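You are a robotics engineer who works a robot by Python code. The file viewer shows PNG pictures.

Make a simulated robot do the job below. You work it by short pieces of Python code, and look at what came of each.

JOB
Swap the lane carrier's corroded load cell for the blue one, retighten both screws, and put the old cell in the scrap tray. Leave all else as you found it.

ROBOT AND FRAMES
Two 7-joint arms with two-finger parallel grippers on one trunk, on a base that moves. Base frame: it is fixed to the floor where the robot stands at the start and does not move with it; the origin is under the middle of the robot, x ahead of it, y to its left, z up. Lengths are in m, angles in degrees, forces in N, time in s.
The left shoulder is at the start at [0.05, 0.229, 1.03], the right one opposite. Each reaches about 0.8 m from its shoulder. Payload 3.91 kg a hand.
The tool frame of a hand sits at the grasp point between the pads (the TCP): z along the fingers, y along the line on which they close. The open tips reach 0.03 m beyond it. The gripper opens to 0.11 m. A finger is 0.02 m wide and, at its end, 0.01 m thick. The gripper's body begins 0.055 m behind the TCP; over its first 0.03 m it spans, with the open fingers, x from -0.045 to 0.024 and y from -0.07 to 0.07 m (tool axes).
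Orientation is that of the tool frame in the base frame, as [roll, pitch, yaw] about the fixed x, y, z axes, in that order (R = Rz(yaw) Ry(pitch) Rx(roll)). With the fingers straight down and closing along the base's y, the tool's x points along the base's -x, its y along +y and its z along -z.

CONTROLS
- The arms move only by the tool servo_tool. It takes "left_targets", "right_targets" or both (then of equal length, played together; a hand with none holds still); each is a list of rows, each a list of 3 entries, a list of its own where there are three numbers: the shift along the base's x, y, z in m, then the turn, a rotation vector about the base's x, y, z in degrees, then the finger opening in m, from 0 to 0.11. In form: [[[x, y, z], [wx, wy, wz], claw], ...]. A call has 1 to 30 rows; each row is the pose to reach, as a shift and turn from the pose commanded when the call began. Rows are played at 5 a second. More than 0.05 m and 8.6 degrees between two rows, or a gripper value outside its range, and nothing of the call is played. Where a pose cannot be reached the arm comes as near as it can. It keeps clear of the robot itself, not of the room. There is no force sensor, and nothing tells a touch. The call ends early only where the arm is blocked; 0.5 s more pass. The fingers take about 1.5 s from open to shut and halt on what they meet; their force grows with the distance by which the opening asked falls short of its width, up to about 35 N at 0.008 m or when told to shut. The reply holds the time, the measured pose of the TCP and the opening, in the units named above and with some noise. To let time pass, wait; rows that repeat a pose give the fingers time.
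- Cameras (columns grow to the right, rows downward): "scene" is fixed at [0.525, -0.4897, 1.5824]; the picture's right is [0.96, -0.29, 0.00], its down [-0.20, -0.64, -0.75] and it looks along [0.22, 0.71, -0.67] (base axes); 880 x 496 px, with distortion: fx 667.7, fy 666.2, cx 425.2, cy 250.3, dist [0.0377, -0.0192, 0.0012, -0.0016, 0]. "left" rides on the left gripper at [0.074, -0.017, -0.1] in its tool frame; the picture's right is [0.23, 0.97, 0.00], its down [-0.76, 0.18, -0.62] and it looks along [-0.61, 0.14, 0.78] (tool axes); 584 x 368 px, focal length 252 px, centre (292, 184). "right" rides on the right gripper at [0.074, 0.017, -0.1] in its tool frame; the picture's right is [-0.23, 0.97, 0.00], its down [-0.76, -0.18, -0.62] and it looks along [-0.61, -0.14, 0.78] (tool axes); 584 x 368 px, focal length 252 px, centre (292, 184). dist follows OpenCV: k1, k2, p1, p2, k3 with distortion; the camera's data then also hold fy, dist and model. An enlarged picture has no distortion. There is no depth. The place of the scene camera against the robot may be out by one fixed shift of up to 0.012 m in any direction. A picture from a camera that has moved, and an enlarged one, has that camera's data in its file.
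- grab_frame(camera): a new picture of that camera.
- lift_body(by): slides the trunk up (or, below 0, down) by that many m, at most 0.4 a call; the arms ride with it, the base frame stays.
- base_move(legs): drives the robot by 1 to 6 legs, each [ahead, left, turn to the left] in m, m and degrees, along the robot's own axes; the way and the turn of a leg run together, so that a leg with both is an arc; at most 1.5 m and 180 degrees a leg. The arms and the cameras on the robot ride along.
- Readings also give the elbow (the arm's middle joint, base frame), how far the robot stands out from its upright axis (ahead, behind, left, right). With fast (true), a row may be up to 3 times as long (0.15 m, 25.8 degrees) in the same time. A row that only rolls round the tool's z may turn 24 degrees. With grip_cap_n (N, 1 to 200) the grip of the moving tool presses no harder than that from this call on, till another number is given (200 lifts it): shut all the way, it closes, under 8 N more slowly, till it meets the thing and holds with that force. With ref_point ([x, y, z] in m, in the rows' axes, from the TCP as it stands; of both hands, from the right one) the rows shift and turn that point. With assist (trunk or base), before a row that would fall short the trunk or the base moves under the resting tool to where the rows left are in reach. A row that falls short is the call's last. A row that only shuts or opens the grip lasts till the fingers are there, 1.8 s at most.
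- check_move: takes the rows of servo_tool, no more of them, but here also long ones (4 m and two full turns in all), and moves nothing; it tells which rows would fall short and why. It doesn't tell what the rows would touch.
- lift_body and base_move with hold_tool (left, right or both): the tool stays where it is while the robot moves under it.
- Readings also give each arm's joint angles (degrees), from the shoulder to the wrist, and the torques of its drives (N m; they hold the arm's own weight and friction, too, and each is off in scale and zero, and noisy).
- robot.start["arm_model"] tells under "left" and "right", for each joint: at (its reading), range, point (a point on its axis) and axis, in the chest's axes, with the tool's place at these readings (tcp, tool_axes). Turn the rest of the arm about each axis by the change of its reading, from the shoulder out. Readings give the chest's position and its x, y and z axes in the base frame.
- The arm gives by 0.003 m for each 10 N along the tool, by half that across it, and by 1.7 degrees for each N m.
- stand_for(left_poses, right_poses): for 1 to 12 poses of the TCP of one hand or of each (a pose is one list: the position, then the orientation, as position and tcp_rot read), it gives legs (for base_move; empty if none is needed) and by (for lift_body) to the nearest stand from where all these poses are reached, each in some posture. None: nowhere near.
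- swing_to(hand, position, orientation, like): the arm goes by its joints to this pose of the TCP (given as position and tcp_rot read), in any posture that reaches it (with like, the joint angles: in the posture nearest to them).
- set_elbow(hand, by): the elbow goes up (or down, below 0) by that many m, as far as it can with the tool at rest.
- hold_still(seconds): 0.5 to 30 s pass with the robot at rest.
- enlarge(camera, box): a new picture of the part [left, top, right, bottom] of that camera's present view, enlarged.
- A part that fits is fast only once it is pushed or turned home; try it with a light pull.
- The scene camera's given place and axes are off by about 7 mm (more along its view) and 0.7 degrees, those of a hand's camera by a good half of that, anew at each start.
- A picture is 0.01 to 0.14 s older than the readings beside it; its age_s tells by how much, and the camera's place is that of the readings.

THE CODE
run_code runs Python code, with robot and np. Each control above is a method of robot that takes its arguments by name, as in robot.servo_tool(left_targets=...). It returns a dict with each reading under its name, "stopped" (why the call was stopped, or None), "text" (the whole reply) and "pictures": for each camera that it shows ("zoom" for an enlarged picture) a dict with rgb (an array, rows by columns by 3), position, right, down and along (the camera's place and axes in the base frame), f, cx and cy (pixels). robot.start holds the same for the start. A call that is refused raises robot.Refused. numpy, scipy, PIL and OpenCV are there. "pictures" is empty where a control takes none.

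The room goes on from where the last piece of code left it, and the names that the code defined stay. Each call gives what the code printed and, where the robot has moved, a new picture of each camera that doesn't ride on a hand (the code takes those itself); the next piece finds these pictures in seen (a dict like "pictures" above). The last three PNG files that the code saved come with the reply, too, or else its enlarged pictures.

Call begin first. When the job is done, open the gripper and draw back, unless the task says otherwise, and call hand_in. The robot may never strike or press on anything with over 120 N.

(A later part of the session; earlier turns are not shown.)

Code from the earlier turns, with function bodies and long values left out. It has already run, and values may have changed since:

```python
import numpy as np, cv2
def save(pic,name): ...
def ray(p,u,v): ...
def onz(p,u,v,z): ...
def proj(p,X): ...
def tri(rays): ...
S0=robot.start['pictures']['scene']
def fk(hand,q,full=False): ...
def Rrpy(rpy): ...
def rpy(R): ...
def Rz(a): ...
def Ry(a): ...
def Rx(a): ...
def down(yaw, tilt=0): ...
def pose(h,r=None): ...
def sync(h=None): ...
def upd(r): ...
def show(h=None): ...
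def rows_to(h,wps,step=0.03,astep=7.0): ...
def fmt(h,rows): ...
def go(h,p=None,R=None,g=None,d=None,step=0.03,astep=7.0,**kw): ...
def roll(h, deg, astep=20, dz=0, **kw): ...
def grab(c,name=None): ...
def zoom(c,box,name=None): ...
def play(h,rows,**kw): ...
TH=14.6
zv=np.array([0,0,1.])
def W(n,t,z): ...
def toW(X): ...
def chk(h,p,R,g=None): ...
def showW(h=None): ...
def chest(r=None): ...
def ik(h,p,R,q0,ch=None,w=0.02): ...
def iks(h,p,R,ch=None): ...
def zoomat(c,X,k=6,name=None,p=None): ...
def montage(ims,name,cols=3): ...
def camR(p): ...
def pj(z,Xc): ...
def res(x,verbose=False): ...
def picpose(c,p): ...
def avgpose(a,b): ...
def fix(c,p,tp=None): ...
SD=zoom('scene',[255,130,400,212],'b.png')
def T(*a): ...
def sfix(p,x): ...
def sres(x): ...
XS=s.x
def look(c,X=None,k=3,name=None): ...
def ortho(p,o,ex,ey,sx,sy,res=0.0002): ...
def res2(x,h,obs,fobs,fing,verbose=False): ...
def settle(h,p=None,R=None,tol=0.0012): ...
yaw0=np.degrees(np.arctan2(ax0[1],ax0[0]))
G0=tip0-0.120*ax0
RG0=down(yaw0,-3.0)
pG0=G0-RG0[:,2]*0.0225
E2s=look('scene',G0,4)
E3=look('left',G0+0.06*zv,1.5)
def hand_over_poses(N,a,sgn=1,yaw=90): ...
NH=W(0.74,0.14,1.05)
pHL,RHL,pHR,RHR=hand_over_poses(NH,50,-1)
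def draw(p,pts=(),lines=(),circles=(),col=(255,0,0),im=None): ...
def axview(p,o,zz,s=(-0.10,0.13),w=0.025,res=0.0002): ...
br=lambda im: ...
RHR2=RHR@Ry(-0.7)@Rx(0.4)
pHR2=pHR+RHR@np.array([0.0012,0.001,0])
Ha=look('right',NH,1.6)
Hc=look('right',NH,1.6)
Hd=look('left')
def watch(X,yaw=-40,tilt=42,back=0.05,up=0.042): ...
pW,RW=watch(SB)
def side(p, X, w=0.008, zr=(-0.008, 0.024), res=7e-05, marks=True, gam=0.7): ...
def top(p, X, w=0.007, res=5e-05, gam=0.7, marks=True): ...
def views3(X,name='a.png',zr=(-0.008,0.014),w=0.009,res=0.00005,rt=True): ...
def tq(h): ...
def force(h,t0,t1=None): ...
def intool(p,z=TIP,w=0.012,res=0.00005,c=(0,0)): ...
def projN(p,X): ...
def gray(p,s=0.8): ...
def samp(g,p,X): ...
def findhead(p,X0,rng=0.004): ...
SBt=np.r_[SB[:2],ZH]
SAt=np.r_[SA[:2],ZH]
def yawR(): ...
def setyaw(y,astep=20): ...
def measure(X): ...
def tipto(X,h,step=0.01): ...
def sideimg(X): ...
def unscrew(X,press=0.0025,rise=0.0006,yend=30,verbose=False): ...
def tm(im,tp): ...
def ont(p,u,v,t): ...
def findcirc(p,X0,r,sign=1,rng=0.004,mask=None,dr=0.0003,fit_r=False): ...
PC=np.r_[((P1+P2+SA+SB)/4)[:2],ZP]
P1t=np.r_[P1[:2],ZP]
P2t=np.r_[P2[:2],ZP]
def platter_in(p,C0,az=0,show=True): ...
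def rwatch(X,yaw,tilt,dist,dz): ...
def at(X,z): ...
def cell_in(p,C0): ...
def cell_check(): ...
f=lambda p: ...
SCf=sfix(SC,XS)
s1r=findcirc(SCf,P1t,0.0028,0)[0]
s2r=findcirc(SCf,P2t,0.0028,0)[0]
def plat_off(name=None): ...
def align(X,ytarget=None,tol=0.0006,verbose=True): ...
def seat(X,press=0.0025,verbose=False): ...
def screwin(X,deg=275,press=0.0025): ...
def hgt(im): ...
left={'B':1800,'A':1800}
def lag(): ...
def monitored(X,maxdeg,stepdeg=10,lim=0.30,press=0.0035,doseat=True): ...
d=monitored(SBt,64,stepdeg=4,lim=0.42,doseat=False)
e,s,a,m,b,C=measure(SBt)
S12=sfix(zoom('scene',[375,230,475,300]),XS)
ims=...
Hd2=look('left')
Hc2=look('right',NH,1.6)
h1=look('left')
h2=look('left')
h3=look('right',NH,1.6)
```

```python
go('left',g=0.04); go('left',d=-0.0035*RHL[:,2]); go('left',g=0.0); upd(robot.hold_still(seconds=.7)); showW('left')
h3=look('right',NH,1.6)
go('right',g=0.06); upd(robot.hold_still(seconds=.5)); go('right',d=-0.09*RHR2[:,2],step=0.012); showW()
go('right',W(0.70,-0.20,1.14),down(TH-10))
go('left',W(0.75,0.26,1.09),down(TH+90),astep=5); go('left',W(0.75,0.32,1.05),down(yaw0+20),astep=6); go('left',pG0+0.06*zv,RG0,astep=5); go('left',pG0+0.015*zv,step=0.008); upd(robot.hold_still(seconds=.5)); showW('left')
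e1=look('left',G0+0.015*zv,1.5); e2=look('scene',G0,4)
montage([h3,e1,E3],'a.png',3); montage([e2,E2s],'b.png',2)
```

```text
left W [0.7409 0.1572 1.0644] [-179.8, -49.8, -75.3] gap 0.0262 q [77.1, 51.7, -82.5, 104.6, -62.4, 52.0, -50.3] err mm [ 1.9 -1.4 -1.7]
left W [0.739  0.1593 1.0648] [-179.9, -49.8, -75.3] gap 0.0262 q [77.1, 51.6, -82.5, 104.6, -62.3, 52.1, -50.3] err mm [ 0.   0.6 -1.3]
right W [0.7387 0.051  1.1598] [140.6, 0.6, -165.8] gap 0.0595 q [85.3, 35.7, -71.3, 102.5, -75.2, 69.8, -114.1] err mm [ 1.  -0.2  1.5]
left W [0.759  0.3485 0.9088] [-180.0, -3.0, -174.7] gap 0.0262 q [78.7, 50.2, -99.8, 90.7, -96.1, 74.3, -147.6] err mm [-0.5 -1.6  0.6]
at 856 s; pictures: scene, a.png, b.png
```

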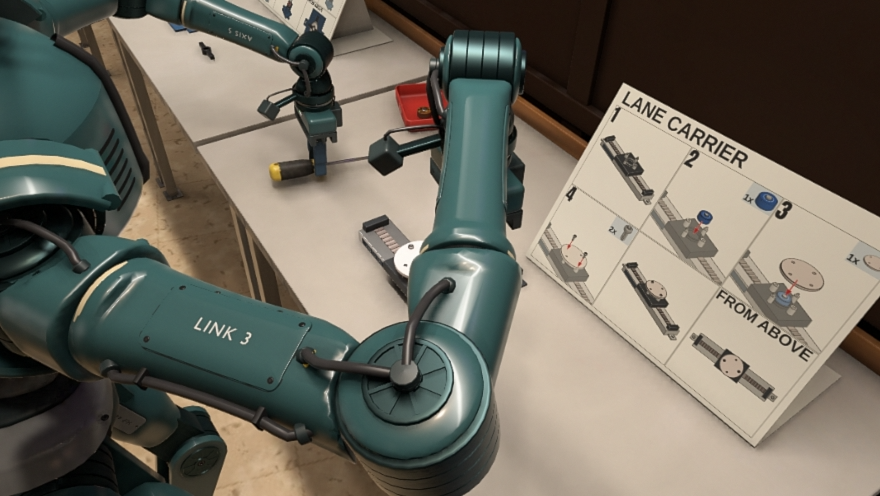

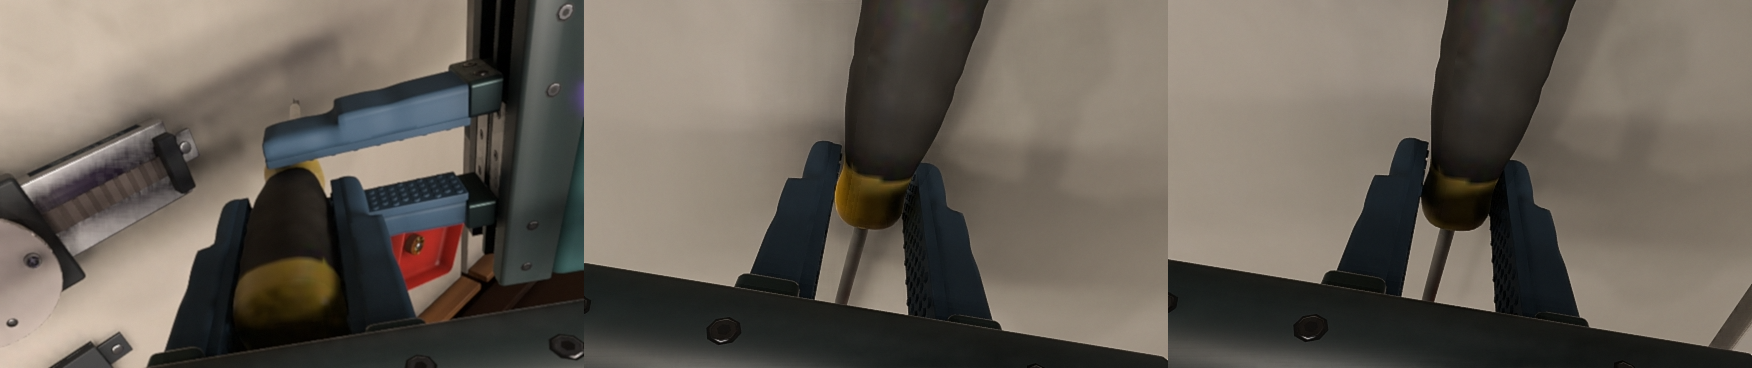

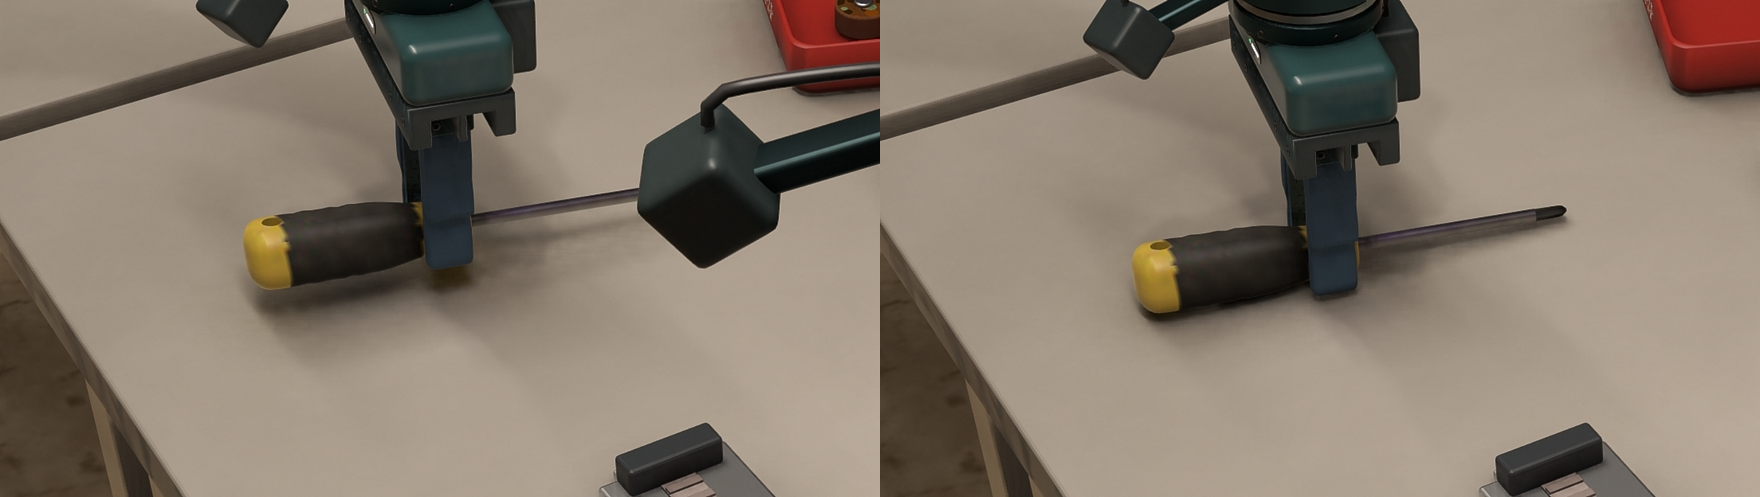

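```python
go('right',W(0.62,-0.36,1.08),down(TH-50),g=0.11)
go('left',pG0+0.004*zv,step=0.004); tl0=tq('left'); go('left',pG0+0.0003*zv,step=0.002); showW('left'); print(force('left',tl0))
go('left',g=0.034); go('left',g=0.055); upd(robot.hold_still(seconds=.7)); go('left',d=[0,0,0.10],step=0.012); upd(robot.hold_still(seconds=1))
SD2=zoom('scene',[255,130,400,212]); montage([SD2,SD],'a.png',2)
go('left',W(0.77,0.10,1.05),down(TH+10),g=0.11); go('left',W(0.745,0.02,0.99),down(TH+10,35)); upd(robot.hold_still(seconds=.5))
F1=look('left',PC-0.008*zv,2.2)
go('left',W(0.70,0.06,0.955),down(TH-40,55)); upd(robot.hold_still(seconds=.5)); showW('left')
F2=look('left',PC-0.008*zv,3)
montage([np.rot90(br(F1['rgb']),2),np.rot90(br(F2['rgb']),2)],'b.png',2)
```

```text
left W [0.7604 0.3494 0.8945] [-179.9, -3.0, -174.8] gap 0.0262 q [77.2, 49.4, -100.1, 89.1, -96.7, 72.7, -148.2] err mm [ 0.9 -0.7  1. ]
[ 0.215   1.9062 -2.2459]
STOPPED/short None 0.01841315024087039 13.164598957826314
time: 871.1
left_position: [0.6774, 0.2266, 0.9619]
left_tcp_rot: [-177.1, 50.1, 169.0]
left_finger_gap: 0.1099
left_joint angles: [97.2, 13.5, -129.2, 119.6, -164.0, 60.1, -64.0]
left_joint torques: [11.62, 0.56, 5.04, 0.68, -0.44, 0.3, -0.04]
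left_elbow: [0.5294, 0.5079, 1.2648]
left hand out of reach, approached as far as the arm can: row 7 (row 7: joint 5 at its end (1 is at the shoulder); short by 0.009 m and 7.0 degrees)
right_position: [0.691, -0.1903, 1.0832]
right_tcp_rot: [180.0, 0.2, 144.5]
right_finger_gap: 0.1099
right_joint angles: [88.7, 93.1, -81.9, 118.7, -86.9, 95.8, -104.1]
right_joint torques: [5.4, -0.56, 6.4, -0.96, 0.16, 0.0, 0.18]
right_elbow: [0.4513, -0.3691, 1.2416]
left joints allow a turn about the tool's z of: [110.0, -250.0]
trunk travel left (down, up): [-0.46, 0.043]
robot x, y, heading: [0.2609, 0.1423, 14.8]
stands out: [0.481, 0.295, 0.354, 0.599]
chest position: [0.2612, 0.1392, 1.2383]
chest axes: [[0.9671, 0.2542, 0.0], [-0.2542, 0.9671, -0.0003], [-0.0001, 0.0003, 1.0]]
Traceback (most recent call last):
  File "code92", line 8, in <module>
    go('left',W(0.70,0.06,0.955),down(TH-40,55)); upd(robot.hold_still(seconds=.5)); showW('left')
    ~~^^^^^^^^^^^^^^^^^^^^^^^^^^^^^^^^^^^^^^^^^^
  File "code8", line 54, in go
    return play(h,rows_to(h,[(p,R,g)],step,astep),**kw)
  File "code9", line 13, in play
    print('STOPPED/short',r['stopped'],e,ea); print(r['text']); sync(h); raise RuntimeError('stopped')
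                                                                         ^^^^^^^^^^^^^^^^^^^^^^^^^^^^^
RuntimeError: stopped
at 871 s; pictures: scene, a.png
```

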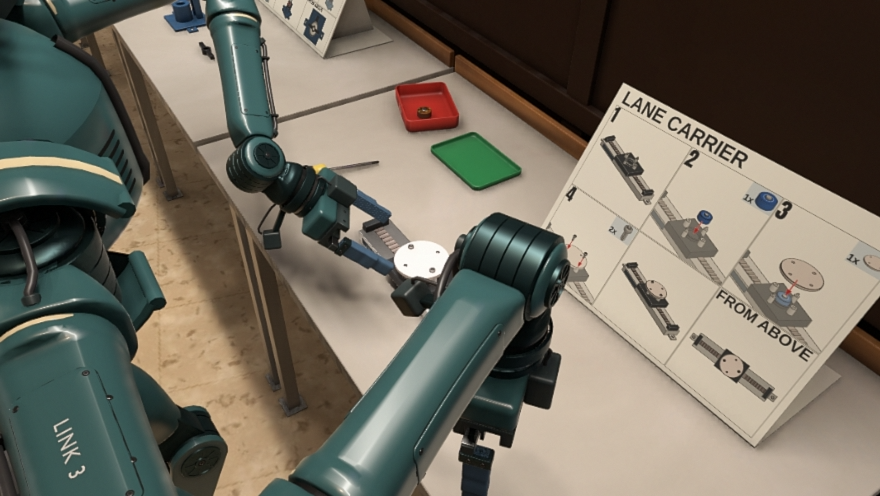

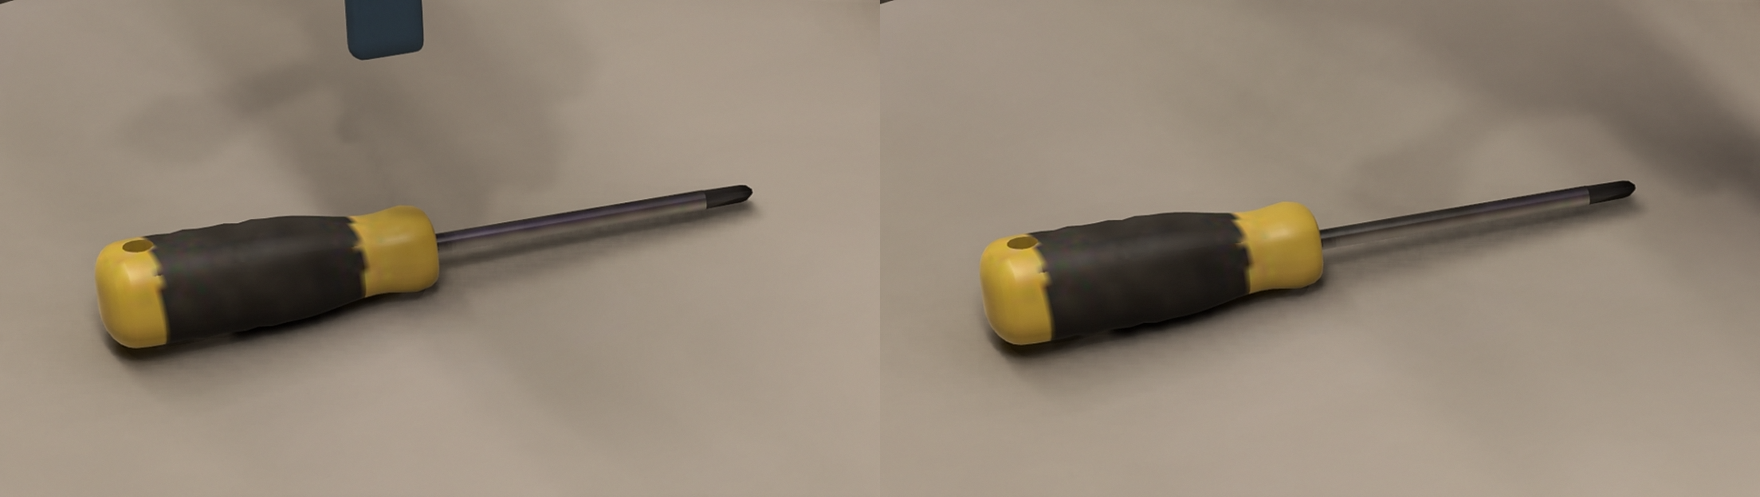

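```python
F2=look('left',PC-0.008*zv,3)
montage([np.rot90(br(F1['rgb']),2),np.rot90(br(F2['rgb']),2)],'b.png',2)
go('left',W(0.70,0.12,1.06),down(TH-10,25)); go('left',W(0.62,0.30,1.14),down(TH+10)); showW()
r=upd(robot.base_move(legs=[[-0.22,0,0]])); sync(); print(r['stopped'],r['robot x, y, heading'])
upd(robot.hold_still(seconds=3))
S13=sfix(zoom('scene',[375,230,475,300]),XS)
Sf=grab('scene')
montage([S13,zoom('scene',[260,70,540,228])],'a.png',2)
d=np.abs(Sf['rgb'].astype(int)-S0['rgb'].astype(int)).mean(2); save(np.clip(d*4,0,255).astype(np.uint8),'c.png')
```

```text
left W [0.6198 0.3016 1.1424] [180.0, -0.1, -155.6] gap 0.1099 q [138.7, 58.8, -124.8, 129.2, -66.4, 82.5, -108.9] err mm [-0.2  1.6  2.4]
right W [ 0.6206 -0.3586  1.0829] [179.9, 0.2, 144.6] gap 0.1099 q [88.5, 93.1, -82.1, 118.7, -86.9, 95.6, -104.1] err mm [0.6 1.4 2.9]
None [0.0529, 0.0864, 14.6]
at 880 s; pictures: scene, b.png, a.png, c.png
```

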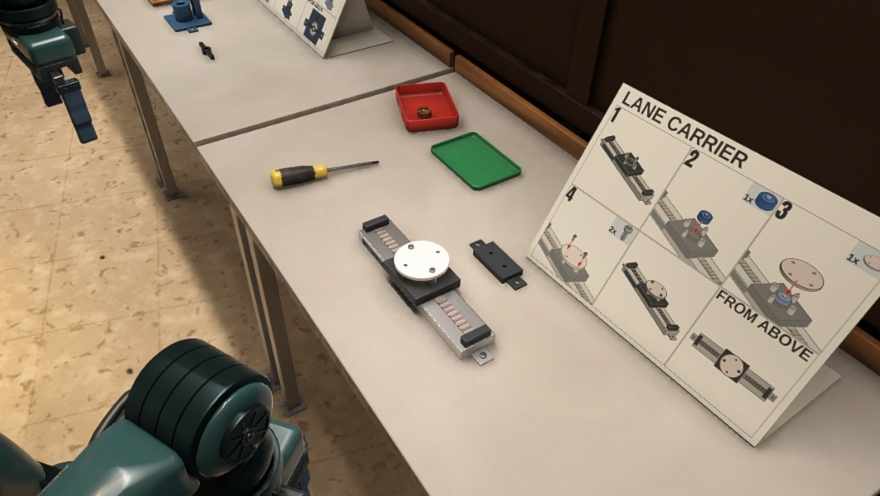

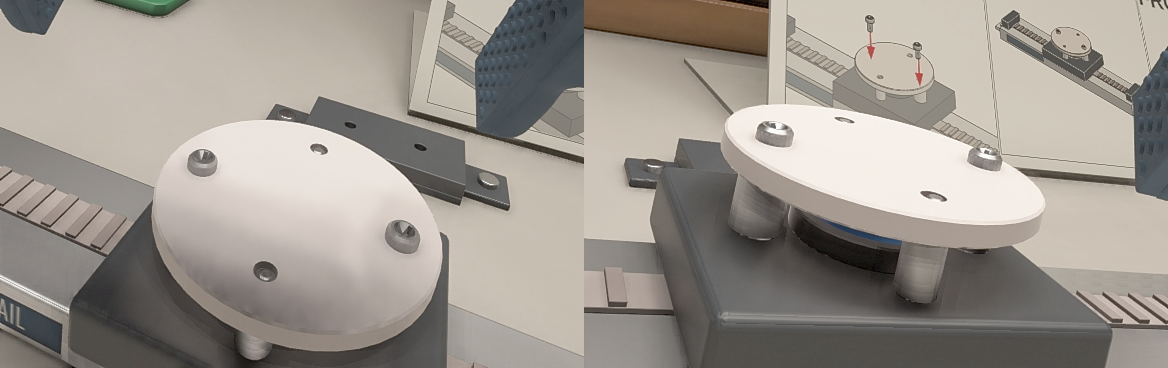

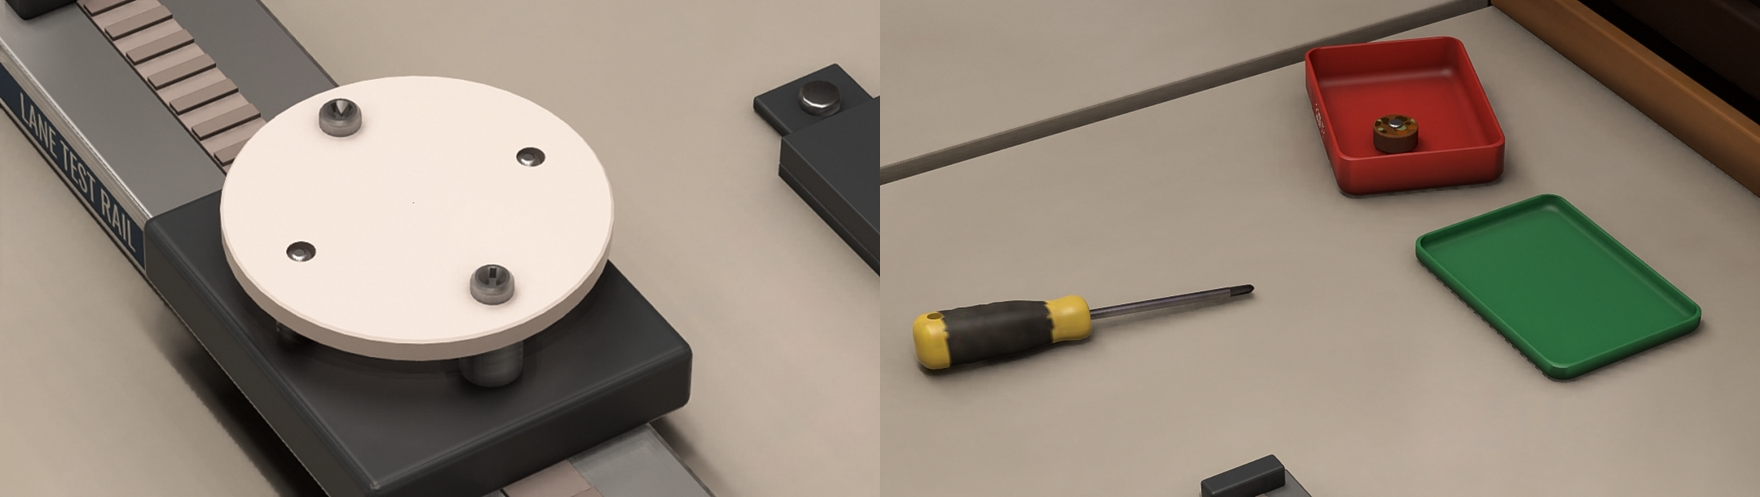

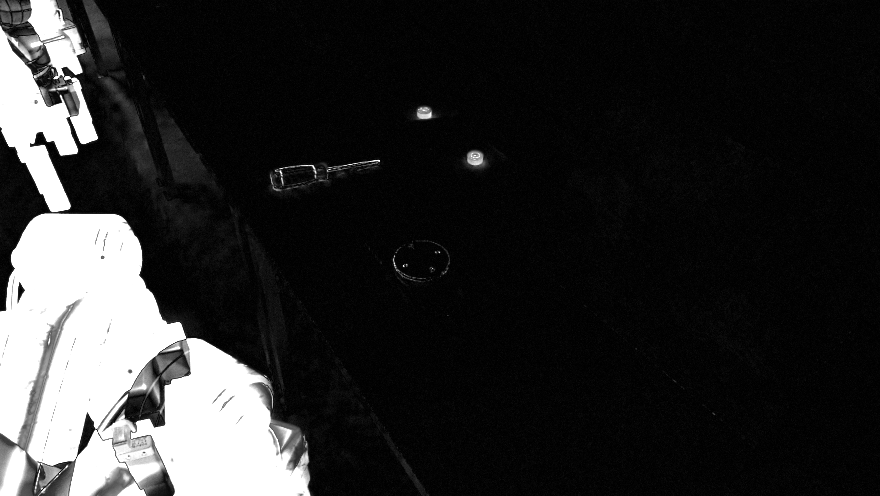

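Request:
hand_in()

```text
Handed in.
```

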